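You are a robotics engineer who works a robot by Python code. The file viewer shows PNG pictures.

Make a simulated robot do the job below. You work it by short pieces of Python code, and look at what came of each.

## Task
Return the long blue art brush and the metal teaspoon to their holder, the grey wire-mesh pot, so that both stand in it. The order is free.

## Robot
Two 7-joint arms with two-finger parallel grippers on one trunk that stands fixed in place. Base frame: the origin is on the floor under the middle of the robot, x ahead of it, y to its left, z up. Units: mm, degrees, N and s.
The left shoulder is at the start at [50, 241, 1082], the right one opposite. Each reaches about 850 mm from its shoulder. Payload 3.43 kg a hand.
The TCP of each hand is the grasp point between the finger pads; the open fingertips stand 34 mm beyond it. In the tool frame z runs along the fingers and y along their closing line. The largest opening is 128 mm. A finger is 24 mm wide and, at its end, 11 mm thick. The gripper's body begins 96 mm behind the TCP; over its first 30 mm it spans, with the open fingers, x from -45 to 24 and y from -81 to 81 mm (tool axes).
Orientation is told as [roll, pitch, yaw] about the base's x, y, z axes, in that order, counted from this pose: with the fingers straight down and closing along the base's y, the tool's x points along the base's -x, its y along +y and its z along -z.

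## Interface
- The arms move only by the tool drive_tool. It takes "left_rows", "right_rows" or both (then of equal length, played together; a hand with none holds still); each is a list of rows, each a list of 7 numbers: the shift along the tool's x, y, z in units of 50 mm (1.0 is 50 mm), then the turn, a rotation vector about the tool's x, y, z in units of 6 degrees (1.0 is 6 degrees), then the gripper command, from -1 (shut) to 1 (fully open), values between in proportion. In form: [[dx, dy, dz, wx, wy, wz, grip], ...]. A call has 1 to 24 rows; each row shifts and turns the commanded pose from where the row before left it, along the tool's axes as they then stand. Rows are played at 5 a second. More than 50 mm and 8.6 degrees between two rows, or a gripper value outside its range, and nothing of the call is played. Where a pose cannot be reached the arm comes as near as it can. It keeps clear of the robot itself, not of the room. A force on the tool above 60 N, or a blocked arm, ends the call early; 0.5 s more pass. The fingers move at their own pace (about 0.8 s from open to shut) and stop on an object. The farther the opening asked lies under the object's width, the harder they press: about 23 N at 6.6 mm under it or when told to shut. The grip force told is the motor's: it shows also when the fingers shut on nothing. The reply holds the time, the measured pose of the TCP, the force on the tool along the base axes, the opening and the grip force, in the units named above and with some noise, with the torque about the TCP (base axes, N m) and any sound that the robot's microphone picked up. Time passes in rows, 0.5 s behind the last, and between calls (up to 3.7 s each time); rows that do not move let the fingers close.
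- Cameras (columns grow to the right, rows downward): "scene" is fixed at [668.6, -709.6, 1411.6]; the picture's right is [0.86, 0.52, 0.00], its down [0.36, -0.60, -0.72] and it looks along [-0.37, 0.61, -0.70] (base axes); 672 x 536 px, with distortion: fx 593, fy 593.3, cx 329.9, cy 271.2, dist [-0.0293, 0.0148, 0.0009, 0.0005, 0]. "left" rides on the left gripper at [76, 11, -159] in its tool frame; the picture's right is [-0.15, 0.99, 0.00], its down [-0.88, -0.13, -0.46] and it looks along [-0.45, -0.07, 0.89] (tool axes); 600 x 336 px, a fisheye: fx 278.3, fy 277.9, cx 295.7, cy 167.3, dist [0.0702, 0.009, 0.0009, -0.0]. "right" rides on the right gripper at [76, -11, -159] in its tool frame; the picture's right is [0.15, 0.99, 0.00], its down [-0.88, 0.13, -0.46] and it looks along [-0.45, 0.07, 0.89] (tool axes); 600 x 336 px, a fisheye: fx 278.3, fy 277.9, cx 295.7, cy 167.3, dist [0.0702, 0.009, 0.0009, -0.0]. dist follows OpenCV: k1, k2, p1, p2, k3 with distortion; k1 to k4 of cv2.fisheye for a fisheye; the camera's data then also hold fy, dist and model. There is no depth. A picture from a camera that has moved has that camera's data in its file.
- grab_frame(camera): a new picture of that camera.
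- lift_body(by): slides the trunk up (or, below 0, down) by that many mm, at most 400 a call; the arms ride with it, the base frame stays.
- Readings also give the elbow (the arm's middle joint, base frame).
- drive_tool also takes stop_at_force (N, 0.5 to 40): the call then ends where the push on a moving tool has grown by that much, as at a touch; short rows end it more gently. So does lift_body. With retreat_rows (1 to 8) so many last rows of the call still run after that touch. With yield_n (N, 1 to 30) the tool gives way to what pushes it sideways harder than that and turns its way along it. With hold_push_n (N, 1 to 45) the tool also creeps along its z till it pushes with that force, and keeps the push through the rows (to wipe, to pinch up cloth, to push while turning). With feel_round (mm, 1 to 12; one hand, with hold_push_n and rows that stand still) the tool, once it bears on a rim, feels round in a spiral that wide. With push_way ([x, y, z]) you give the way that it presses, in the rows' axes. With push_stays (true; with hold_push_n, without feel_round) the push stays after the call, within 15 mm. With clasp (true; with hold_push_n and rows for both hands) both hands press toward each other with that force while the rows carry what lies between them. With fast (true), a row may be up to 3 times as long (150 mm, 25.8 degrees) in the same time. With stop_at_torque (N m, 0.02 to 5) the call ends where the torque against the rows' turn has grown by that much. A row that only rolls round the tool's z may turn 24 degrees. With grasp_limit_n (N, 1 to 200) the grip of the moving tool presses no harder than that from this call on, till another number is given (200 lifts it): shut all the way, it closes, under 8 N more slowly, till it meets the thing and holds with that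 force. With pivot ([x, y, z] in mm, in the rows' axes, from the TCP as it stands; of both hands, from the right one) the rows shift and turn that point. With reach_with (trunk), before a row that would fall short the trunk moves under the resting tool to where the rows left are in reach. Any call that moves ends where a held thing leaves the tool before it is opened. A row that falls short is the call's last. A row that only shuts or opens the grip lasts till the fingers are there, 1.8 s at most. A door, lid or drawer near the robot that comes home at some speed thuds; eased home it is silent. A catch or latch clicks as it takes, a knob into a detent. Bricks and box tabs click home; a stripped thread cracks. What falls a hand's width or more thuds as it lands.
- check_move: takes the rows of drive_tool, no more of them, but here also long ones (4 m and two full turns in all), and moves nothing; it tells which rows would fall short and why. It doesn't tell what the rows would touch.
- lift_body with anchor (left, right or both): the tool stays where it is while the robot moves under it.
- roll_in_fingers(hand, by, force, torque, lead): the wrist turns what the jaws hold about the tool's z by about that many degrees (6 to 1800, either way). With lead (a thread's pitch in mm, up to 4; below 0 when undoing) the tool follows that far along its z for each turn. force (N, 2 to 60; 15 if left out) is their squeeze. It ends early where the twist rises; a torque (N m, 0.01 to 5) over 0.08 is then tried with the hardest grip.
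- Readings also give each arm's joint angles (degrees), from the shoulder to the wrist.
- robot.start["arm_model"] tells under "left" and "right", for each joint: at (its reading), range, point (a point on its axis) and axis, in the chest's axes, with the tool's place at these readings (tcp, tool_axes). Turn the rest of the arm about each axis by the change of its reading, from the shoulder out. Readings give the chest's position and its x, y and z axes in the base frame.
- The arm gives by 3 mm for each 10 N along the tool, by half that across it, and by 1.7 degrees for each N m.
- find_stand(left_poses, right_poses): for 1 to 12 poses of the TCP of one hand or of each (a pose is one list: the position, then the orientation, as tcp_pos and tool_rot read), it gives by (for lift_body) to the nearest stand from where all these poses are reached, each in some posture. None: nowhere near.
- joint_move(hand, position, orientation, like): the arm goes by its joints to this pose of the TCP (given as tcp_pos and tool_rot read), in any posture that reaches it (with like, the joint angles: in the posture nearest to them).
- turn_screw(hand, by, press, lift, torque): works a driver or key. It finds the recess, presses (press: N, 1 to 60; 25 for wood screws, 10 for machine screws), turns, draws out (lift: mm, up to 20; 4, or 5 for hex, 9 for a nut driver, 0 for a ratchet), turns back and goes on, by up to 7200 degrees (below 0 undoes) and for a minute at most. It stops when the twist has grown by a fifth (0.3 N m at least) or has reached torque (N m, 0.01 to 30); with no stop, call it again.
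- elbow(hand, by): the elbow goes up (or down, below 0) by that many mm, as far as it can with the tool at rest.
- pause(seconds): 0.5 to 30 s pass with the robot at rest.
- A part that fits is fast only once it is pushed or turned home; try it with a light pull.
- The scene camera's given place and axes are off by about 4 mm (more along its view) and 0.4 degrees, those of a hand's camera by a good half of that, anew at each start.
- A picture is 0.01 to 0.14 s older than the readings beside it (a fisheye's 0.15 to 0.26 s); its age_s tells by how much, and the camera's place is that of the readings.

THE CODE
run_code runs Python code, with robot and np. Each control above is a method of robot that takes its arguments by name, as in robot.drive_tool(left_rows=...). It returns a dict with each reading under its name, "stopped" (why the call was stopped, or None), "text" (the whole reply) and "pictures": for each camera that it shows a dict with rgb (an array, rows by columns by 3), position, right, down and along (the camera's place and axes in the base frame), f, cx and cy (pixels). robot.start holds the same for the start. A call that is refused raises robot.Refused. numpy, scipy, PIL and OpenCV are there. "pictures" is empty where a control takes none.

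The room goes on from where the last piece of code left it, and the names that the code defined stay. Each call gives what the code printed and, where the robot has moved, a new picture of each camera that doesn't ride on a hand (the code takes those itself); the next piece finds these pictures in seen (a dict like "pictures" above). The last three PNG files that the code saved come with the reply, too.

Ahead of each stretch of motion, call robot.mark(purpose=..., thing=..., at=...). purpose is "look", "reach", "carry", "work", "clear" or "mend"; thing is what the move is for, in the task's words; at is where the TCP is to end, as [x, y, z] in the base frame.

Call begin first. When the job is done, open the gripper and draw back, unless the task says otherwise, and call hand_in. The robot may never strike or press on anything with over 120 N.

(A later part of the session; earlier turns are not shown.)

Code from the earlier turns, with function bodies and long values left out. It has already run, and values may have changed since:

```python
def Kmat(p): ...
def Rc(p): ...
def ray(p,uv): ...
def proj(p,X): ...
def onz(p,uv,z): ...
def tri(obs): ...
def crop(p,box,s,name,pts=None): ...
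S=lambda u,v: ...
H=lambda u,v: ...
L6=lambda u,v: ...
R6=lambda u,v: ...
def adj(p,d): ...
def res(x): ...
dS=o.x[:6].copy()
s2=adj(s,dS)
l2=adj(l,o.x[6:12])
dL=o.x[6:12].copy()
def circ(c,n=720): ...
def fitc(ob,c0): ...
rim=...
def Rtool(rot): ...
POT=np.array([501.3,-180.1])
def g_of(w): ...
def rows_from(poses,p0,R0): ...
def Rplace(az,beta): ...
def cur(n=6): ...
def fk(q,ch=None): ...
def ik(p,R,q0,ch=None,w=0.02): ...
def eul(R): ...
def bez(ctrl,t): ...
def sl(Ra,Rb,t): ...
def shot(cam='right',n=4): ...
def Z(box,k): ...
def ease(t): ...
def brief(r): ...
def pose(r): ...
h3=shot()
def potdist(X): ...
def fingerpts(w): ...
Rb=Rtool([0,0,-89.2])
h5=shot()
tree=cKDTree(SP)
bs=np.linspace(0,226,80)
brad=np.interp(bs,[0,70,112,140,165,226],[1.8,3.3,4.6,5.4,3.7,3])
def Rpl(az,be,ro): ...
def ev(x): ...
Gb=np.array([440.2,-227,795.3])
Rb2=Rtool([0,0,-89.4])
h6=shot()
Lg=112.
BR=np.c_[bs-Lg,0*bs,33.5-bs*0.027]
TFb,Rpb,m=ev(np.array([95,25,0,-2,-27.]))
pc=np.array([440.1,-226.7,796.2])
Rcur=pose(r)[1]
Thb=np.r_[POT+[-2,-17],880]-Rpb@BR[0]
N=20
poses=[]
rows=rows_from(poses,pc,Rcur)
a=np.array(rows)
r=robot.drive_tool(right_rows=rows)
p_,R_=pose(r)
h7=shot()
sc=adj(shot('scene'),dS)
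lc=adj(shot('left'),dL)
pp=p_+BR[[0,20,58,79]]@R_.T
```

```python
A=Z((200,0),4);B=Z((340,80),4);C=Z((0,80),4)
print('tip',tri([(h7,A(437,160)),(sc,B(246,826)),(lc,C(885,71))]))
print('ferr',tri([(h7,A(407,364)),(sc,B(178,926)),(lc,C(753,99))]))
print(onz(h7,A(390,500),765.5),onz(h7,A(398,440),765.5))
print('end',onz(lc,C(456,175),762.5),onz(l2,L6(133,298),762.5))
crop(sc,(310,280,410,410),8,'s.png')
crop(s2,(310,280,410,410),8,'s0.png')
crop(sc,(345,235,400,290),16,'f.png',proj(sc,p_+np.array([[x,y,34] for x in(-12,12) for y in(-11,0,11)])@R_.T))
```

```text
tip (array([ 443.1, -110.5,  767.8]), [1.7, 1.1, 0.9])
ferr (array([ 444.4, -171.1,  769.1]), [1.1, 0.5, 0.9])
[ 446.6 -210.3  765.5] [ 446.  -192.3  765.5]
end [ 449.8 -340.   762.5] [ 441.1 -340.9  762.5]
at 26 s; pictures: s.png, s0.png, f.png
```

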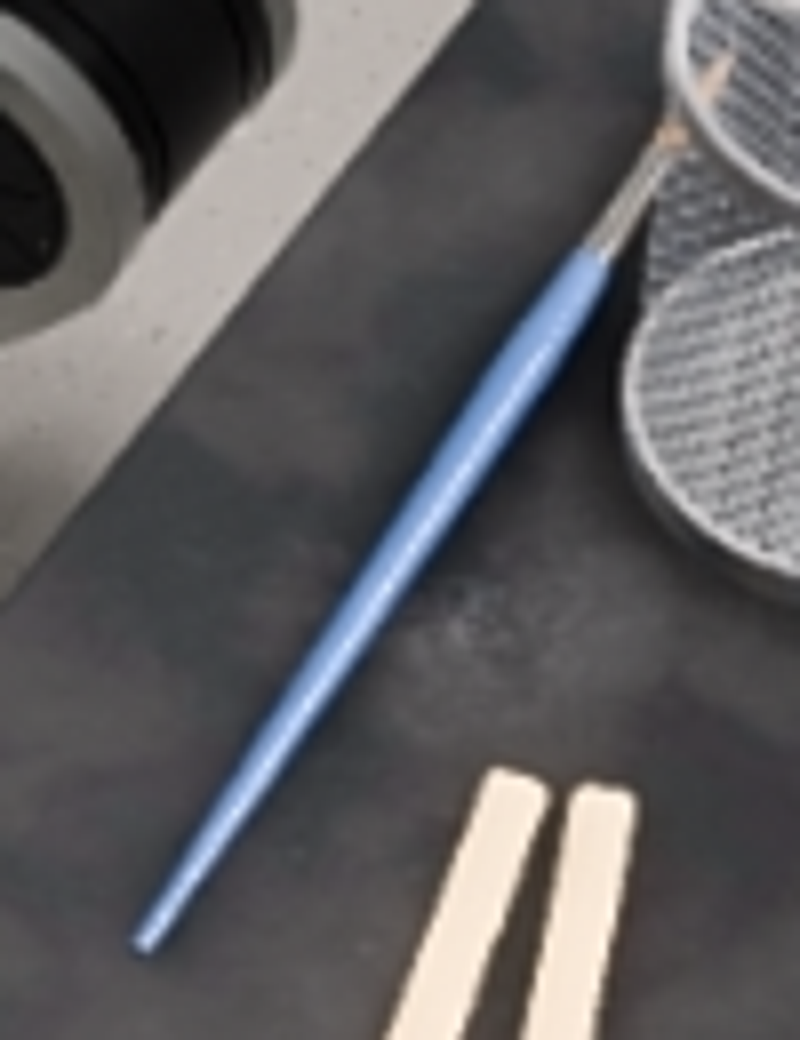

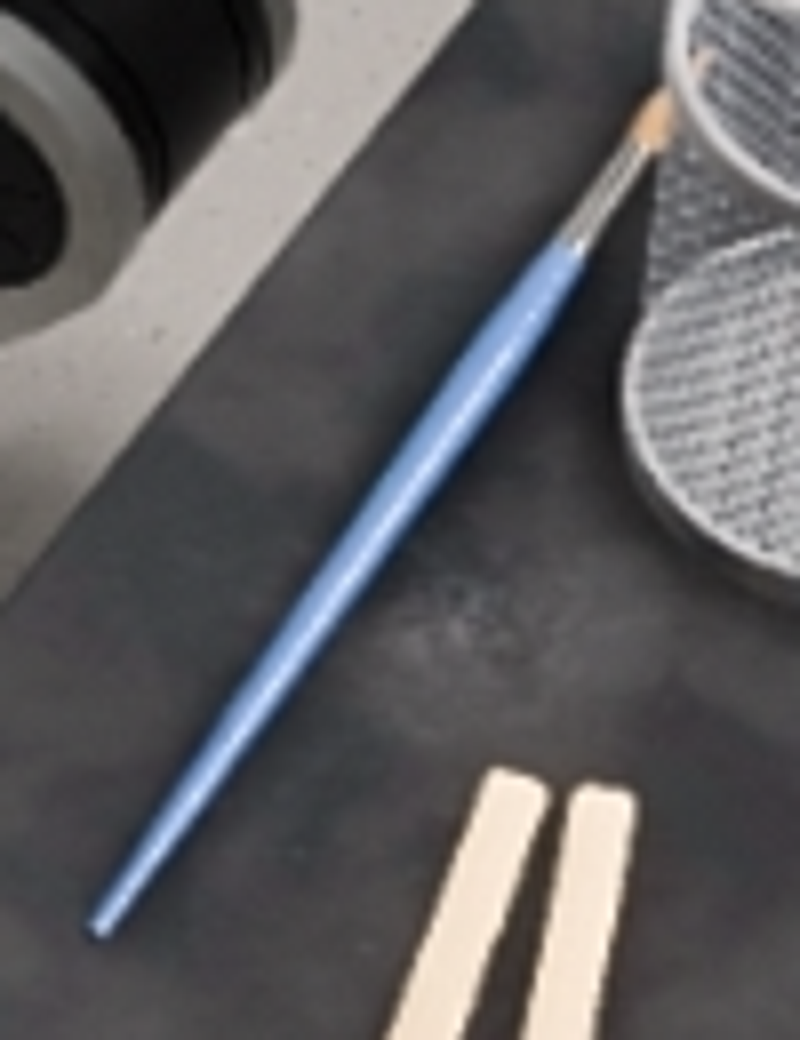

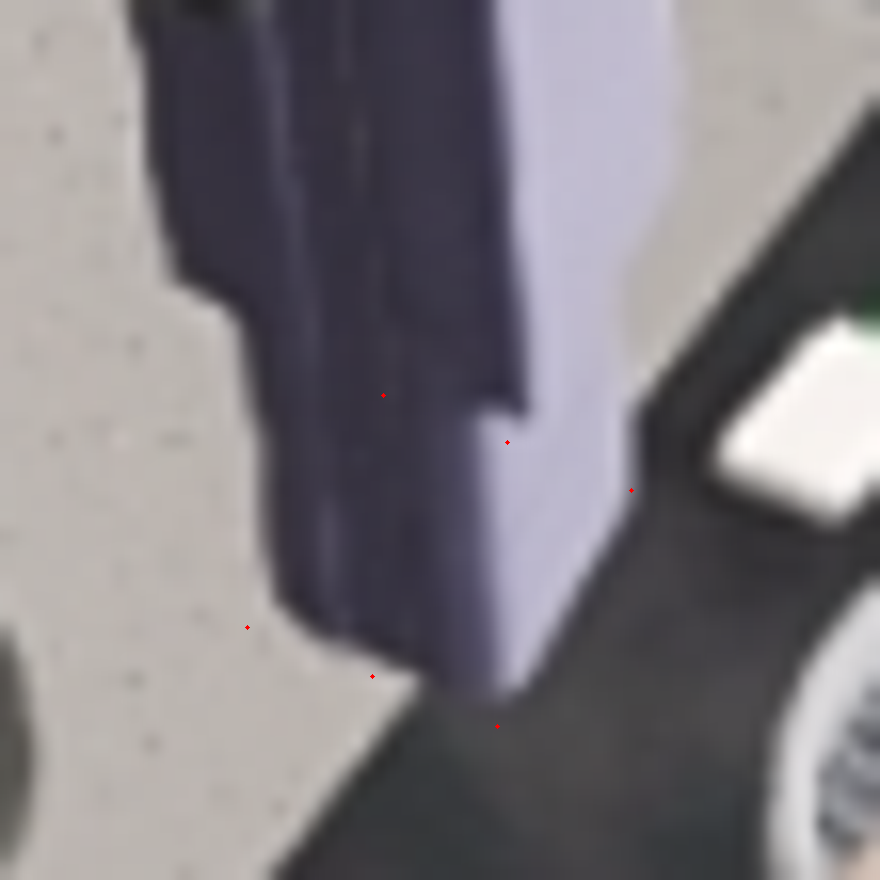

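```python
D=Z((310,280),8)
bE=onz(sc,D(141,950),762.5);print(bE,onz(s2,D(96,935),762.5))
pc,Rcur=pose(r)
Rb3=Rtool([0,0,-88.3]);Hb=np.array([445.5,-231,808.])
N=9;poses=[]
for i in range(1,N+1):
    t=i/N;p=bez([pc,[441,-236,880],Hb],ease(t));R=sl(Rcur,Rb3,ease(min(1,t/.7)));poses.append((p,R,19))
    print(i,p,round(potdist(p+fingerpts(19)@R.T).min()))
robot.mark(purpose='mend',thing='long blue art brush',at=[446,-230,794])
r=robot.drive_tool(right_rows=rows_from(poses,pc,Rcur));brief(r)
h8=shot();crop(h8,(240,60,380,200),8,'h.png')
```

```text
[ 448.3 -338.1  762.5] [ 440.7 -339.4  762.5]
1 [ 441.7 -226.2  918.6] 29
2 [ 441.6 -227.9  910.5] 21
3 [ 441.7 -229.9  897.9] 11
4 [ 442.  -231.6  881.6] 11
5 [ 442.7 -232.5  862.7] 11
6 [ 443.5 -232.6  843.3] 9
7 [ 444.4 -232.   825.7] 8
8 [ 445.2 -231.3  812.9] 7
9 [ 445.5 -231.   808. ] 6
{'stopped': None, 'clock': 27.7, 'right_tcp_pos': [447.0, -231.4, 808.3], 'right_tool_rot': [0.1, 0.1, -88.5], 'right_force': [0.2, 0.0, 0.0], 'right_ft_torque': [-0.02, -0.02, 0.03], 'right_width': 19.0, 'right_finger_force': 0.0, 'right_joint angles': [73.8, 49.9, -76.1, 106.3, -99.7, 94.1, -36.7], 'chest position': [-0.8, 0.1, 1082.1]}
{"right joints allow a turn about the tool's z of": [210.0, -130.0]}
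at 28 s; pictures: scene, h.png
```

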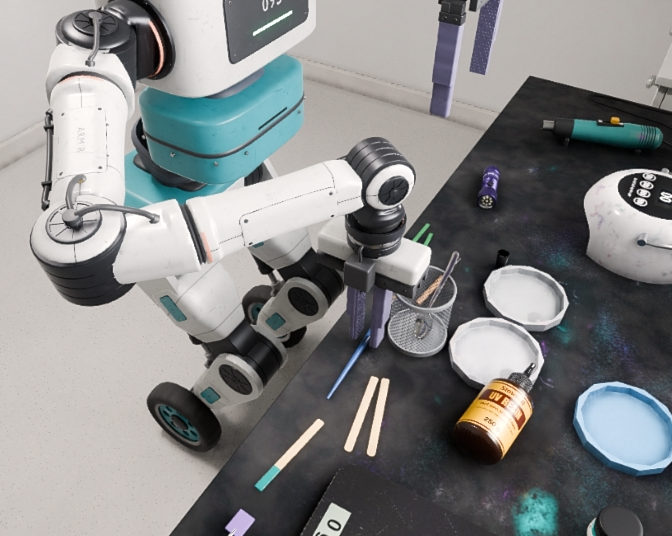

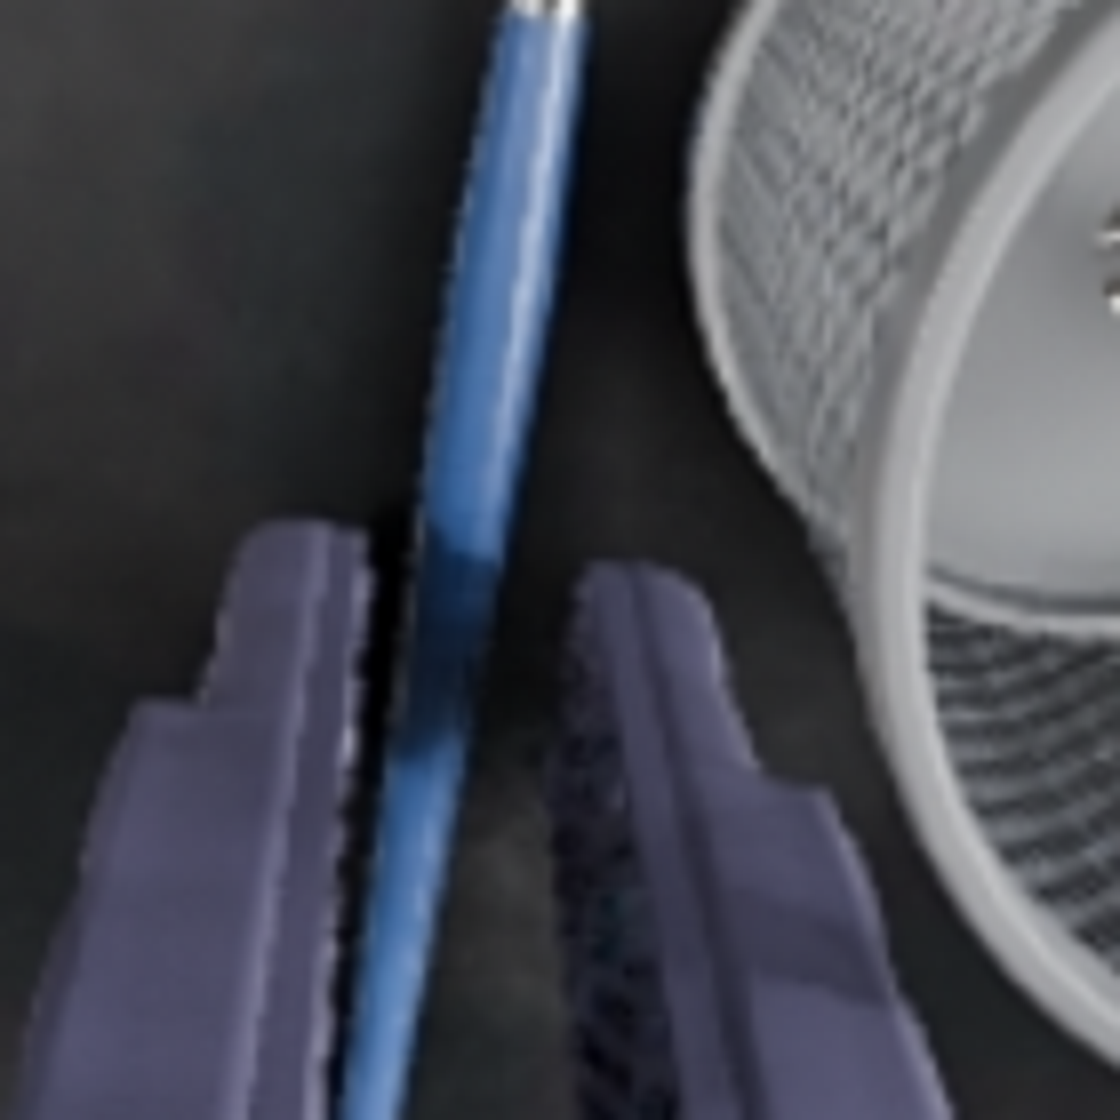

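```python
g=g_of(19)
rows=[[0.5/50,-0.35/50,4.5/50,0,0,0,g]]*2+[[0,0,d/50,0,0,0,g] for d in[2.5,1.5,1,1,1,1,1,1,1]]
r=robot.drive_tool(right_rows=rows,stop_at_force=3);brief(r)
h9=shot(n=8);print(h9['position']-h6['position'],h9['position']-h3['position'])
```

```text
{'stopped': "stopped in row 8 (right hand): the force on the tool changed by as much as was asked; the commanded pose now lies on the row's line, as far along as the tool got", 'clock': 29.8, 'right_tcp_pos': [445.2, -229.7, 795.1], 'right_tool_rot': [0.1, 0.1, -88.5], 'right_force': [0.6, -0.3, 0.4], 'right_ft_torque': [0.0, -0.01, 0.0], 'right_width': 19.0, 'right_finger_force': 0.1, 'right_joint angles': [72.3, 49.7, -76.9, 106.2, -101.1, 92.6, -36.6], 'chest position': [-0.8, 0.1, 1082.1]}
{"right joints allow a turn about the tool's z of": [210.0, -130.0], 'stopped in row 8 (right hand)': "the force on the tool changed by as much as was asked; the commanded pose now lies on the row's line, as far along as the tool got"}
[ 5.4 -6.3 -1.8] [-114.9   30.7    0.3]
at 30 s; pictures: scene
```

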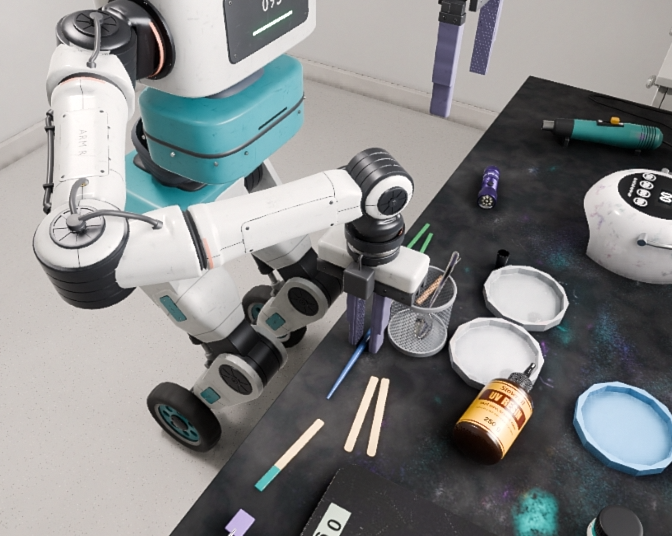

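```python
r=robot.drive_tool(right_rows=[[0,0,0.2/50,0,0,0,-1]]+[[0,0,0,0,0,0,-1]]*4,grasp_limit_n=10);brief(r)
h10=shot(n=8);crop(h10,(200,0,520,260),4,'h.png');print(h10['position']-h9['position'])
crop(h9,(200,0,520,260),4,'h0.png')
sc2=adj(shot('scene'),dS);crop(sc2,(310,280,410,410),8,'s.png')
```

```text
{'stopped': None, 'clock': 32.0, 'right_tcp_pos': [445.4, -229.2, 795.1], 'right_tool_rot': [0.0, 0.1, -88.4], 'right_force': [-1.2, -1.3, 2.9], 'right_ft_torque': [-0.01, 0.07, 0.03], 'right_width': 7.3, 'right_finger_force': 16.5, 'right_joint angles': [72.3, 49.5, -76.9, 106.0, -101.1, 92.6, -36.7], 'chest position': [-1.0, 0.1, 1082.1]}
{'left_mean force': [-0.03, -0.33, -0.11], 'right_mean force': [-1.14, -0.84, 2.73], "right joints allow a turn about the tool's z of": [210.0, -130.0]}
[0.3 0.4 0. ]
at 32 s; pictures: scene, h.png, h0.png, s.png
```

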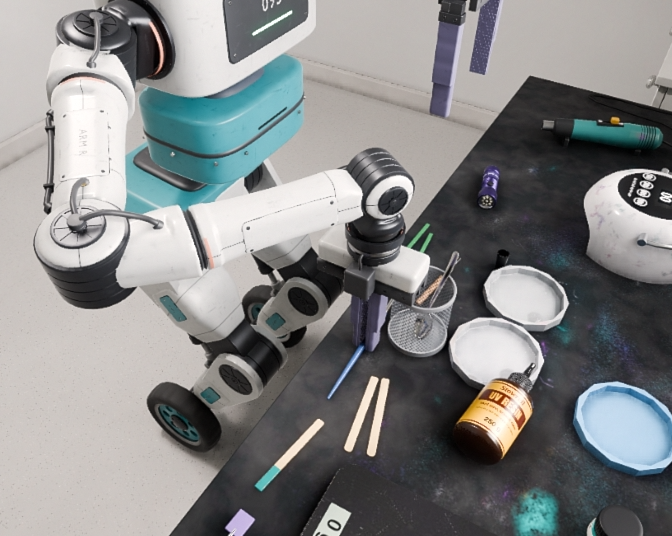

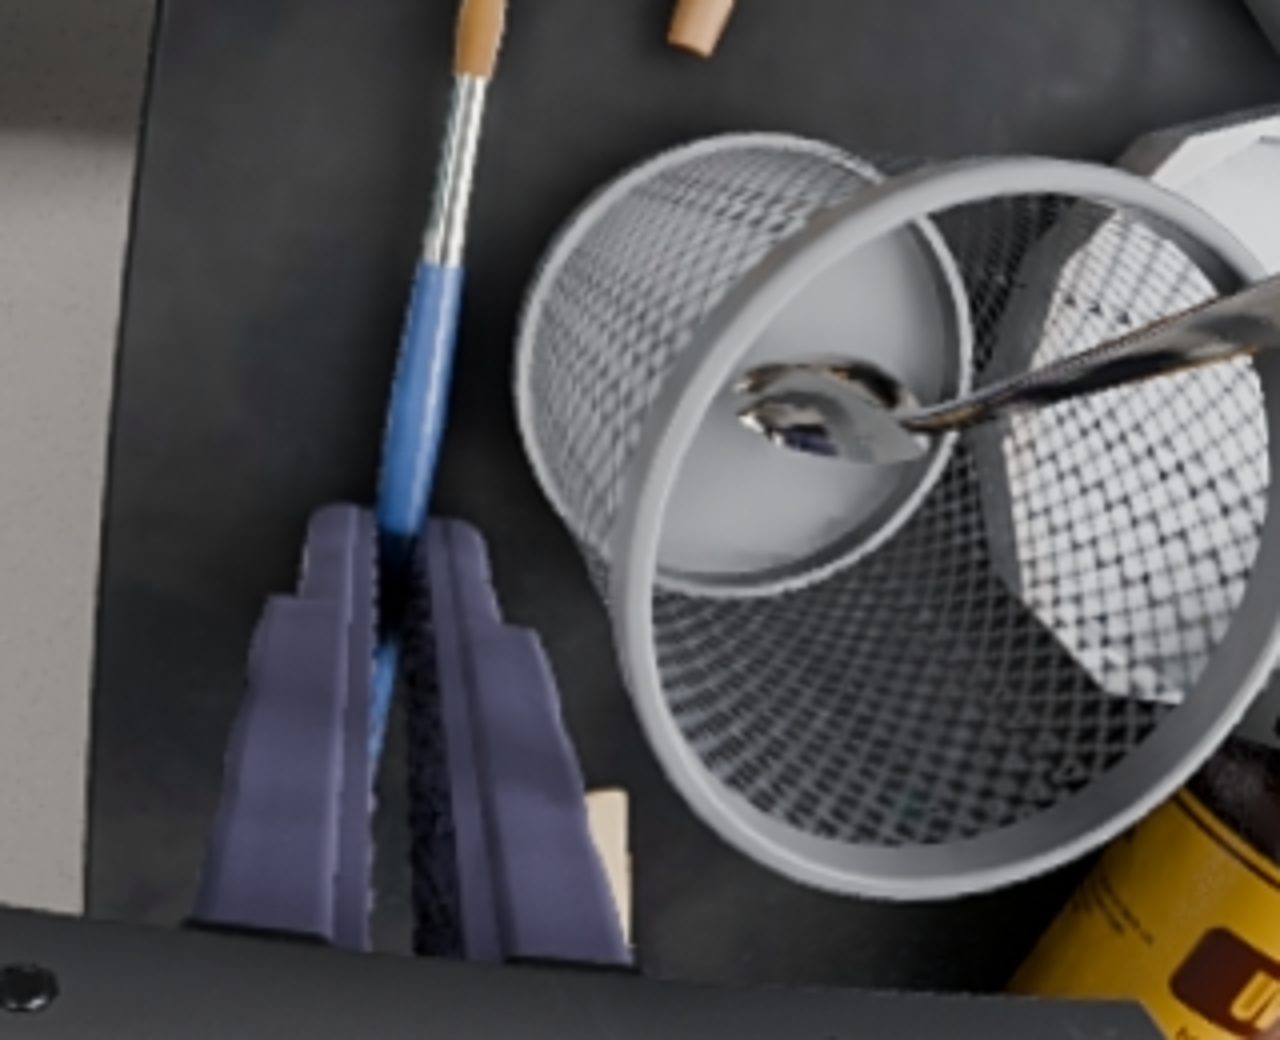

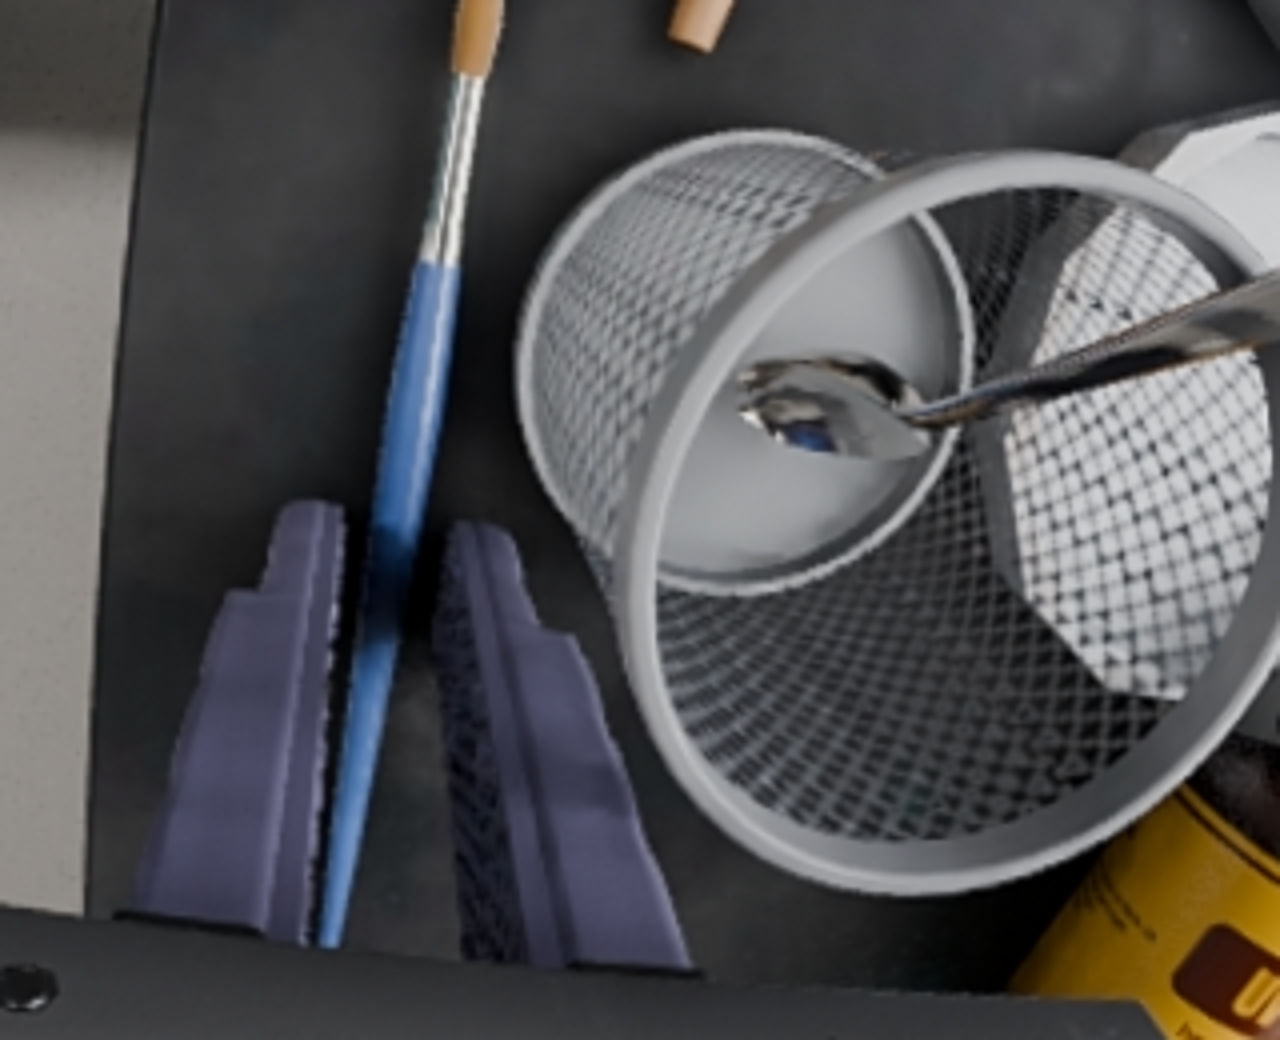

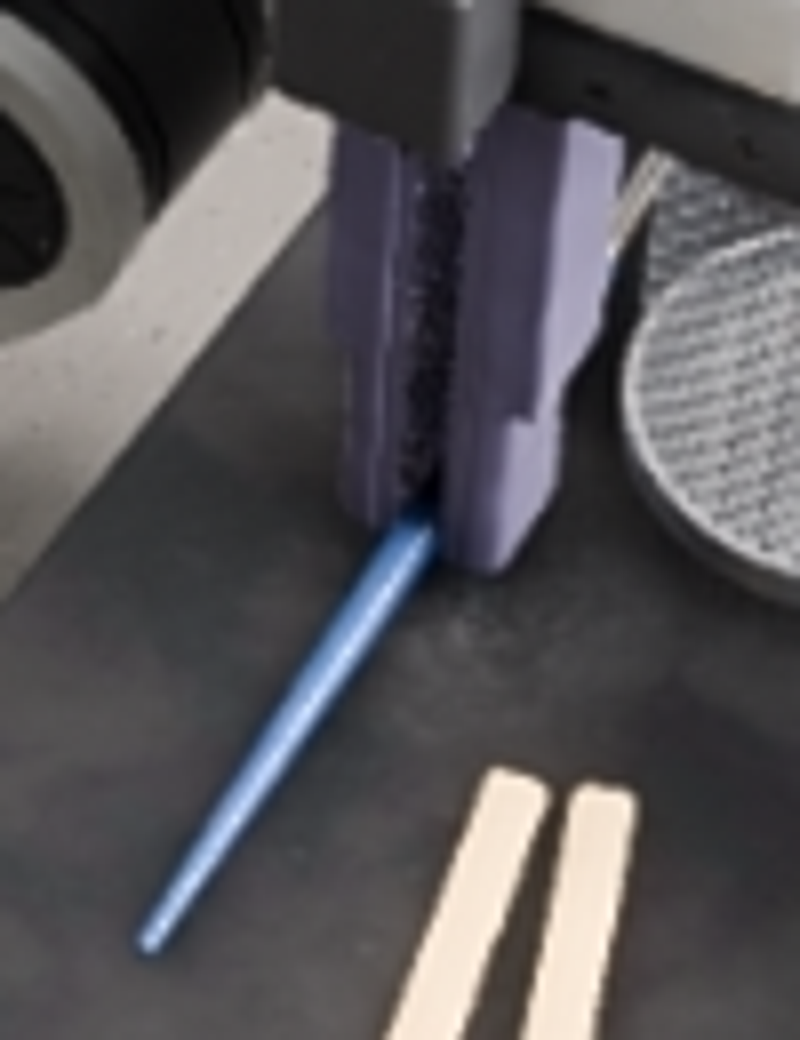

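```python
robot.mark(purpose='carry',thing='long blue art brush',at=[float(a) for a in TFb])
r=robot.drive_tool(right_rows=[[0,0,-d/50,0,0,0,-1] for d in(2,4,5,5,4)]);brief(r)
h11=shot(n=6);crop(h11,(200,0,520,260),4,'h.png')
sc3=adj(shot('scene'),dS);p_,R_=pose(r)
Lg=108.7;BR=np.c_[bs-Lg,0*bs,32.2-bs*0.027]
crop(sc3,(310,280,410,410),8,'s.png',proj(sc3,p_+BR[[0,20,58,79]]@R_.T))
```

```text
{'stopped': None, 'clock': 33.3, 'right_tcp_pos': [446.1, -230.7, 814.8], 'right_tool_rot': [0.1, 0.1, -88.5], 'right_force': [-0.2, -0.4, 0.5], 'right_ft_torque': [-0.01, 0.01, -0.02], 'right_width': 7.3, 'right_finger_force': 16.9, 'right_joint angles': [74.2, 49.7, -75.6, 106.5, -99.3, 94.8, -36.4], 'chest position': [-0.8, 0.1, 1082.1]}
{"right joints allow a turn about the tool's z of": [210.0, -130.0]}
at 33 s; pictures: scene, h.png, s.png
```

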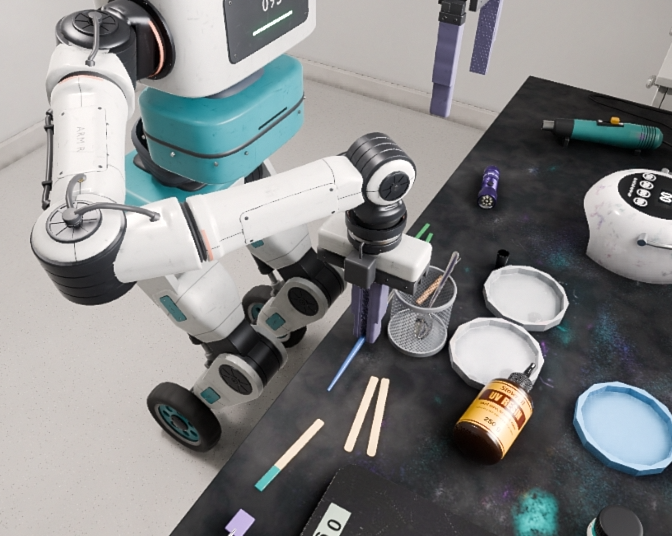

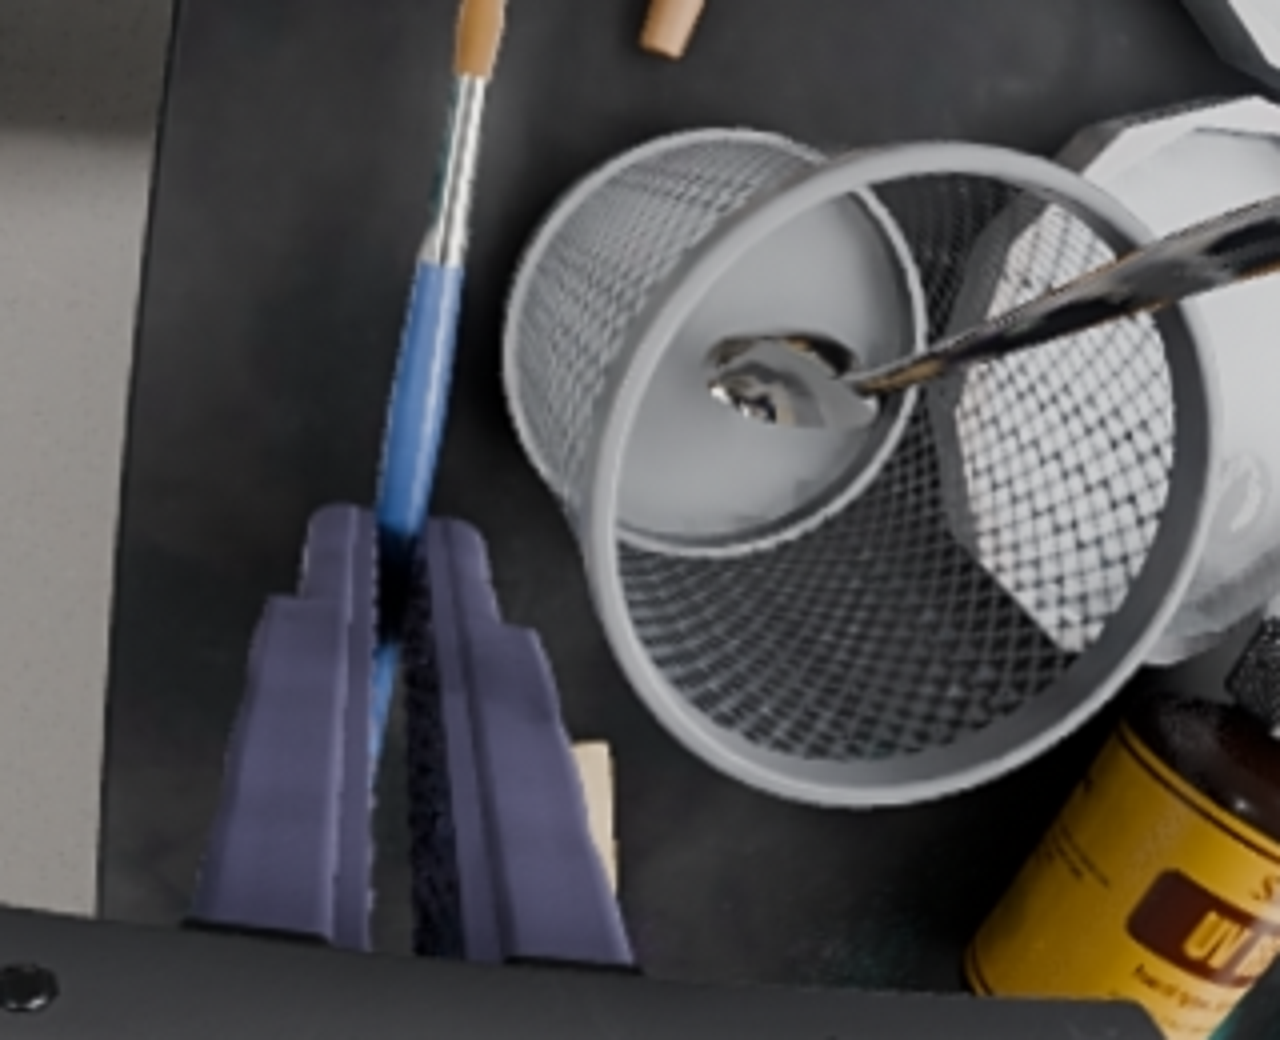

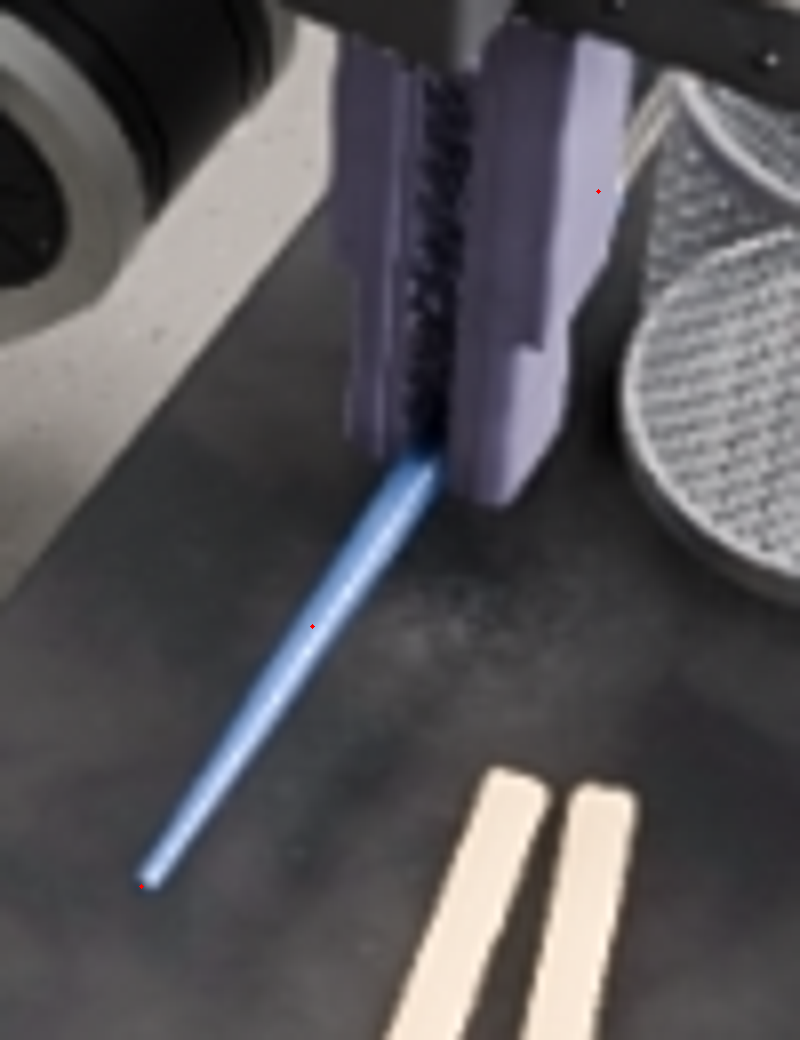

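```python
for x in[(95,25,0,-2,-27),(92,26,0,-3,-26),(92,27,0,-4,-27)]:
    print(x,{k:round(float(v),1) for k,v in ev(np.array(x,float))[2].items()})
TFb,Rpb,m=ev(np.array([92,26,0,-3,-26.]))
pc=np.array([445.9,-230.3,814.7]);Rcur=pose(r)[1]
Thb=np.r_[POT+[-3,-17],880]-Rpb@BR[0]
N=19;poses=[];cl=[]
for i in range(1,N+1):
    t=i/N;p=bez([pc,pc+[-10,0,110],[450,-230,Thb[2]+18],Thb],ease(t));R=sl(Rcur,Rpb,ease(np.clip((t-.1)/.9,0,1)));poses.append((p,R,0))
    b=p+BR@R.T
    cl.append([(potdist(b)-brad).min(),tree.query(b)[0].min(),potdist(p+fingerpts(9)@R.T).min()])
print(np.min(cl,0))
rows=rows_from(poses,pc,Rcur)
ck=robot.check_move(right_rows=rows_from(poses+[(TFb,Rpb,0)],pc,Rcur))['text'];print(ck)
assert np.min(cl)>6 and 'every row' in ck
robot.mark(purpose='carry',thing='long blue art brush',at=[float(a) for a in TFb])
r=robot.drive_tool(right_rows=rows);brief(r)
p_,R_=pose(r)
h7=shot();sc=adj(shot('scene'),dS);lc=adj(shot('left'),dL)
pp=p_+BR[[0,20,58,79]]@R_.T
crop(h7,(200,0,520,260),4,'h.png',proj(h7,pp))
crop(sc,(340,80,560,380),4,'s.png',proj(sc,pp))
crop(lc,(0,80,260,300),4,'l.png',proj(lc,pp))
```

```text
(95, 25, 0, -2, -27) {'b_sp': 13.5, 'b_pot': 8.8, 'b_rim': 16.2, 'f_sp': 7.5, 'f_pot': 7.0, 'v': 4.3, 'lean': 23.5}
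(92, 26, 0, -3, -26) {'b_sp': 11.7, 'b_pot': 9.7, 'b_rim': 13.6, 'f_sp': 5.3, 'f_pot': 5.3, 'v': 3.9, 'lean': 24.5}
(92, 27, 0, -4, -27) {'b_sp': 12.0, 'b_pot': 8.6, 'b_rim': 12.3, 'f_sp': 4.5, 'f_pot': 3.9, 'v': 4.9, 'lean': 25.5}
[ 9.8 50.1  9. ]
every row is in reach
{'stopped': None, 'clock': 37.4, 'right_tcp_pos': [496.8, -178.5, 990.7], 'right_tool_rot': [0.3, 64.1, -87.9], 'right_force': [0.2, -0.3, -0.3], 'right_ft_torque': [0.04, 0.0, 0.01], 'right_width': 7.3, 'right_finger_force': 16.8, 'right_joint angles': [65.5, 54.5, -50.6, 84.7, -47.8, 79.8, -65.3], 'chest position': [-0.8, 0.1, 1081.7]}
{"right joints allow a turn about the tool's z of": [250.0, -110.0]}
at 37 s; pictures: scene, h.png, s.png, l.png
```

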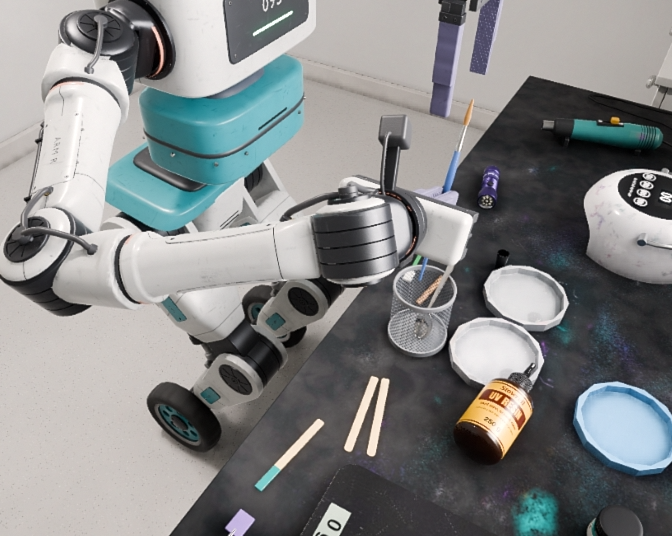

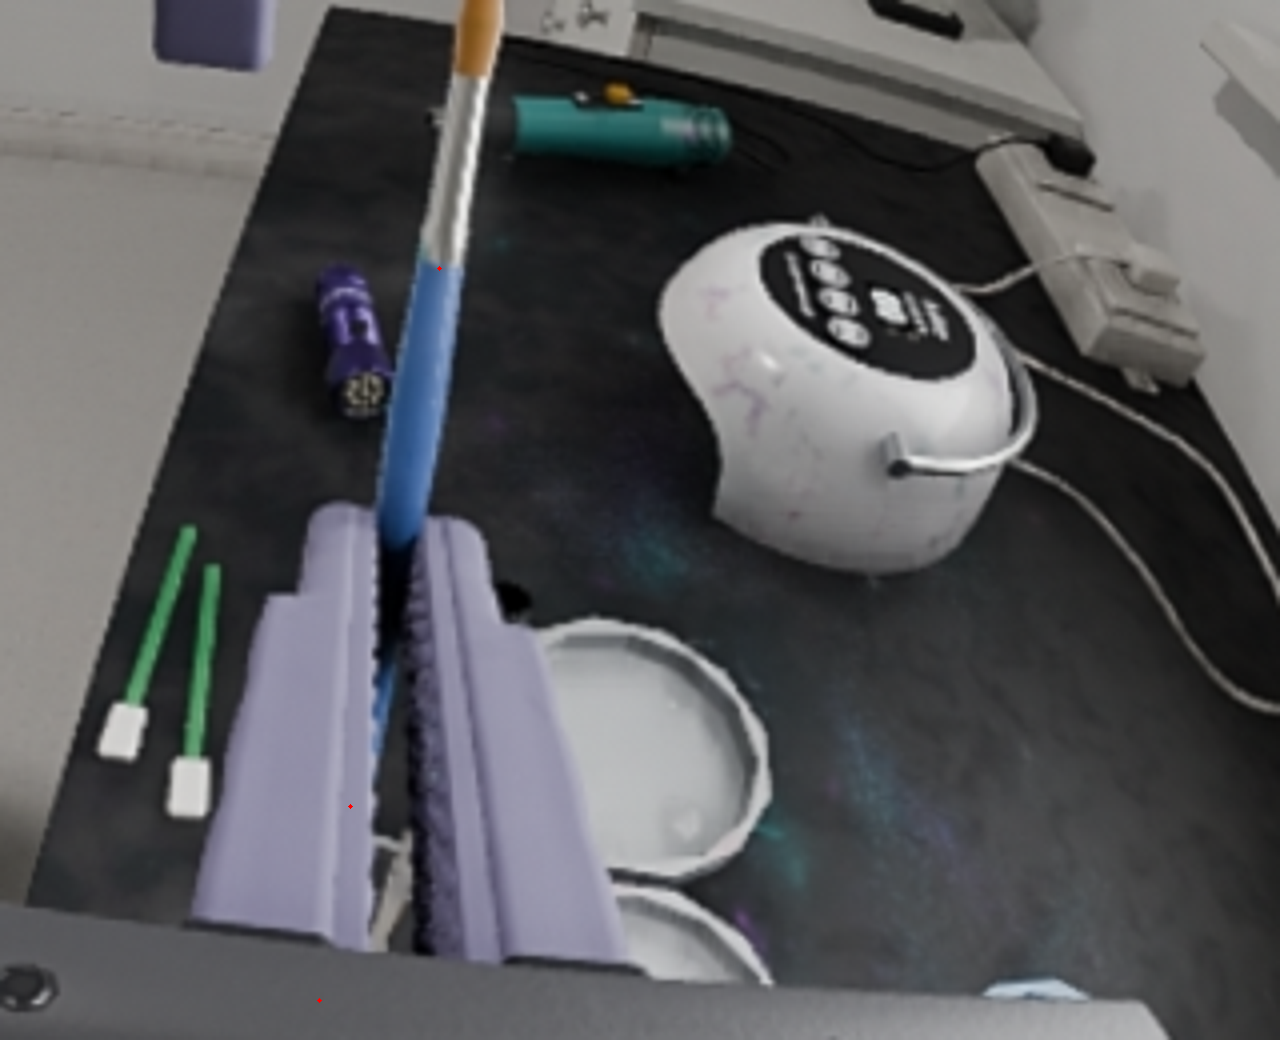

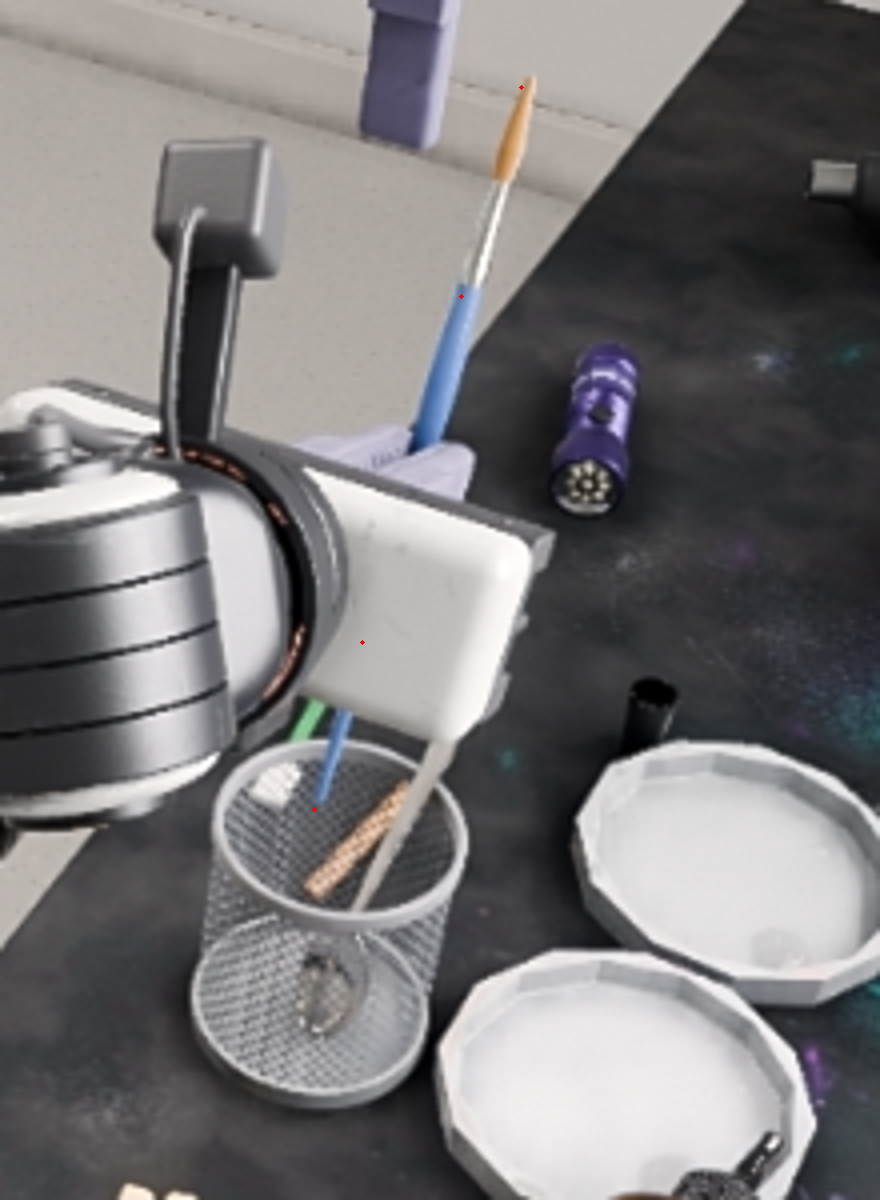

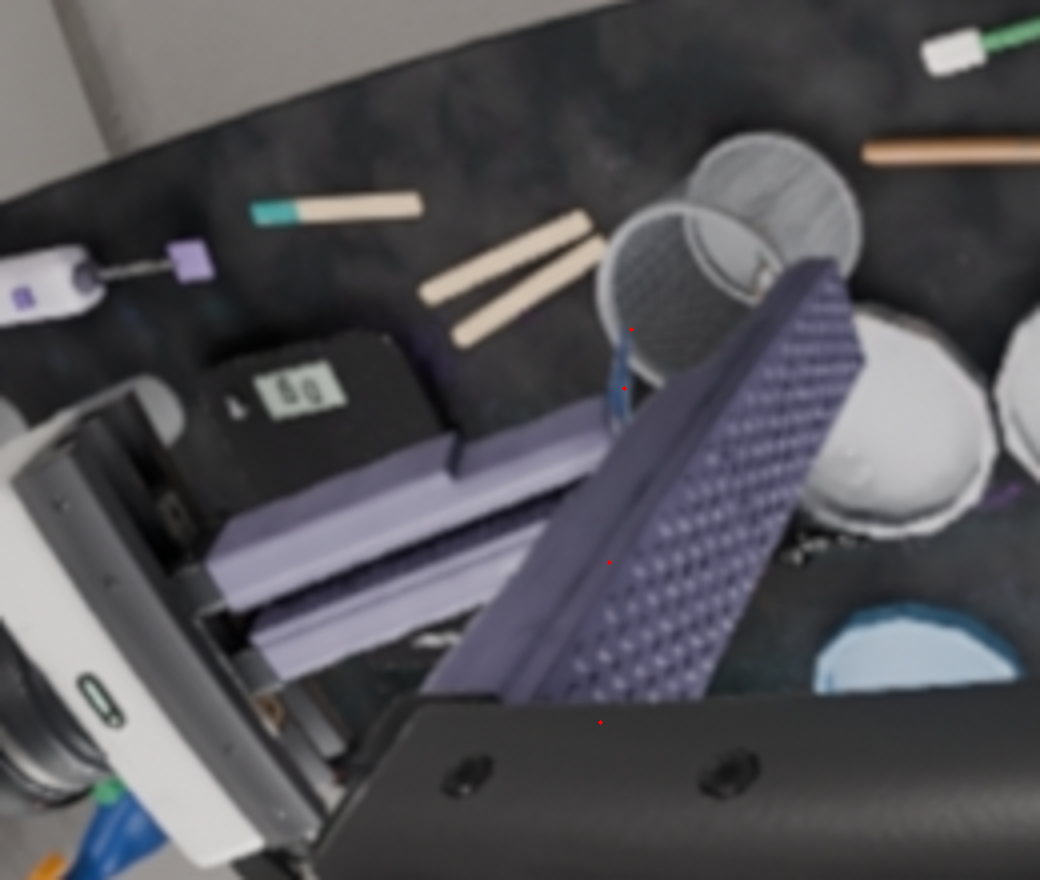

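```python
TFb,Rpb,m=ev(np.array([92,26,0,-3,-27.5]));print(m)
pc=(Thb+p_)/2+[0.3,0.5,0]
T1=TFb+[0,0,6]
N=10;poses=[];cl=[]
for i in range(1,N+1):
    p=bez([pc,TFb+[0,-1,65],T1],ease(i/N));poses.append((p,Rpb,0))
    b=p+BR@Rpb.T;f=p+fingerpts(8)@Rpb.T
    cl.append([(potdist(b)-brad).min(),(tree.query(b)[0]-brad).min(),potdist(f).min(),tree.query(f)[0].min()])
print(np.min(cl,0));assert np.min(cl)>5
r=robot.drive_tool(right_rows=rows_from(poses,pc,Rpb));brief(r)
if r['stopped'] is None:
    r=robot.drive_tool(right_rows=rows_from([(T1+[0,0,-d],Rpb,0) for d in(2,3.5,4.7,5.7,6.5,7.2)],T1,Rpb),stop_at_force=1.2);brief(r)
p_,R_=pose(r)
h4=shot();sc=adj(shot('scene'),dS);lc=adj(shot('left'),dL)
pp=p_+BR[[0,20,58,79]]@R_.T;print(pp)
crop(h4,(150,20,450,280),4,'h.png',np.r_[proj(h4,pp),proj(h4,circ(rim,20))])
crop(sc,(340,170,520,380),5,'s.png',proj(sc,pp))
crop(lc,(100,80,260,210),6,'l.png',proj(lc,pp))
```

```text
{'b_sp': np.float64(13.122385163815274), 'b_pot': np.float64(8.236847612753895), 'b_rim': np.float64(14.884858466764664), 'f_sp': np.float64(6.566210770839945), 'f_pot': np.float64(6.31441685492034), 'v': np.float64(3.957908640376064), 'lean': np.float64(24.453389706415386)}
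[ 8.2 15.2 11.  10.2]
{'stopped': None, 'clock': 39.9, 'right_tcp_pos': [497.4, -189.2, 879.7], 'right_tool_rot': [0.1, 64.0, -87.9], 'right_force': [0.4, 0.7, 0.0], 'right_ft_torque': [0.03, 0.01, -0.01], 'right_width': 7.3, 'right_finger_force': 16.9, 'right_joint angles': [53.4, 53.7, -51.7, 80.5, -49.5, 76.4, -79.2], 'chest position': [-0.8, 0.1, 1081.7]}
{"right joints allow a turn about the tool's z of": [270.0, -100.0]}
{'stopped': "stopped in row 6 (right hand): the force on the tool changed by as much as was asked; the commanded pose now lies on the row's line, as far along as the tool got", 'clock': 41.9, 'right_tcp_pos': [497.0, -189.6, 873.8], 'right_tool_rot': [0.1, 63.9, -87.8], 'right_force': [-0.2, -1.1, -0.1], 'right_ft_torque': [0.05, -0.02, 0.0], 'right_width': 7.3, 'right_finger_force': 16.6, 'right_joint angles': [52.8, 53.5, -51.8, 80.3, -49.7, 76.1, -79.9], 'chest position': [-0.8, 0.1, 1081.7]}
{"right joints allow a turn about the tool's z of": [270.0, -100.0], 'stopped in row 6 (right hand)': "the force on the tool changed by as much as was asked; the commanded pose now lies on the row's line, as far along as the tool got"}
[[ 497.8 -208.5  762. ]
 [ 496.9 -184.7  814.1]
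 [ 495.1 -139.6  913. ]
 [ 494.2 -114.6  967.7]]
at 42 s; pictures: scene, h.png, s.png, l.png
```

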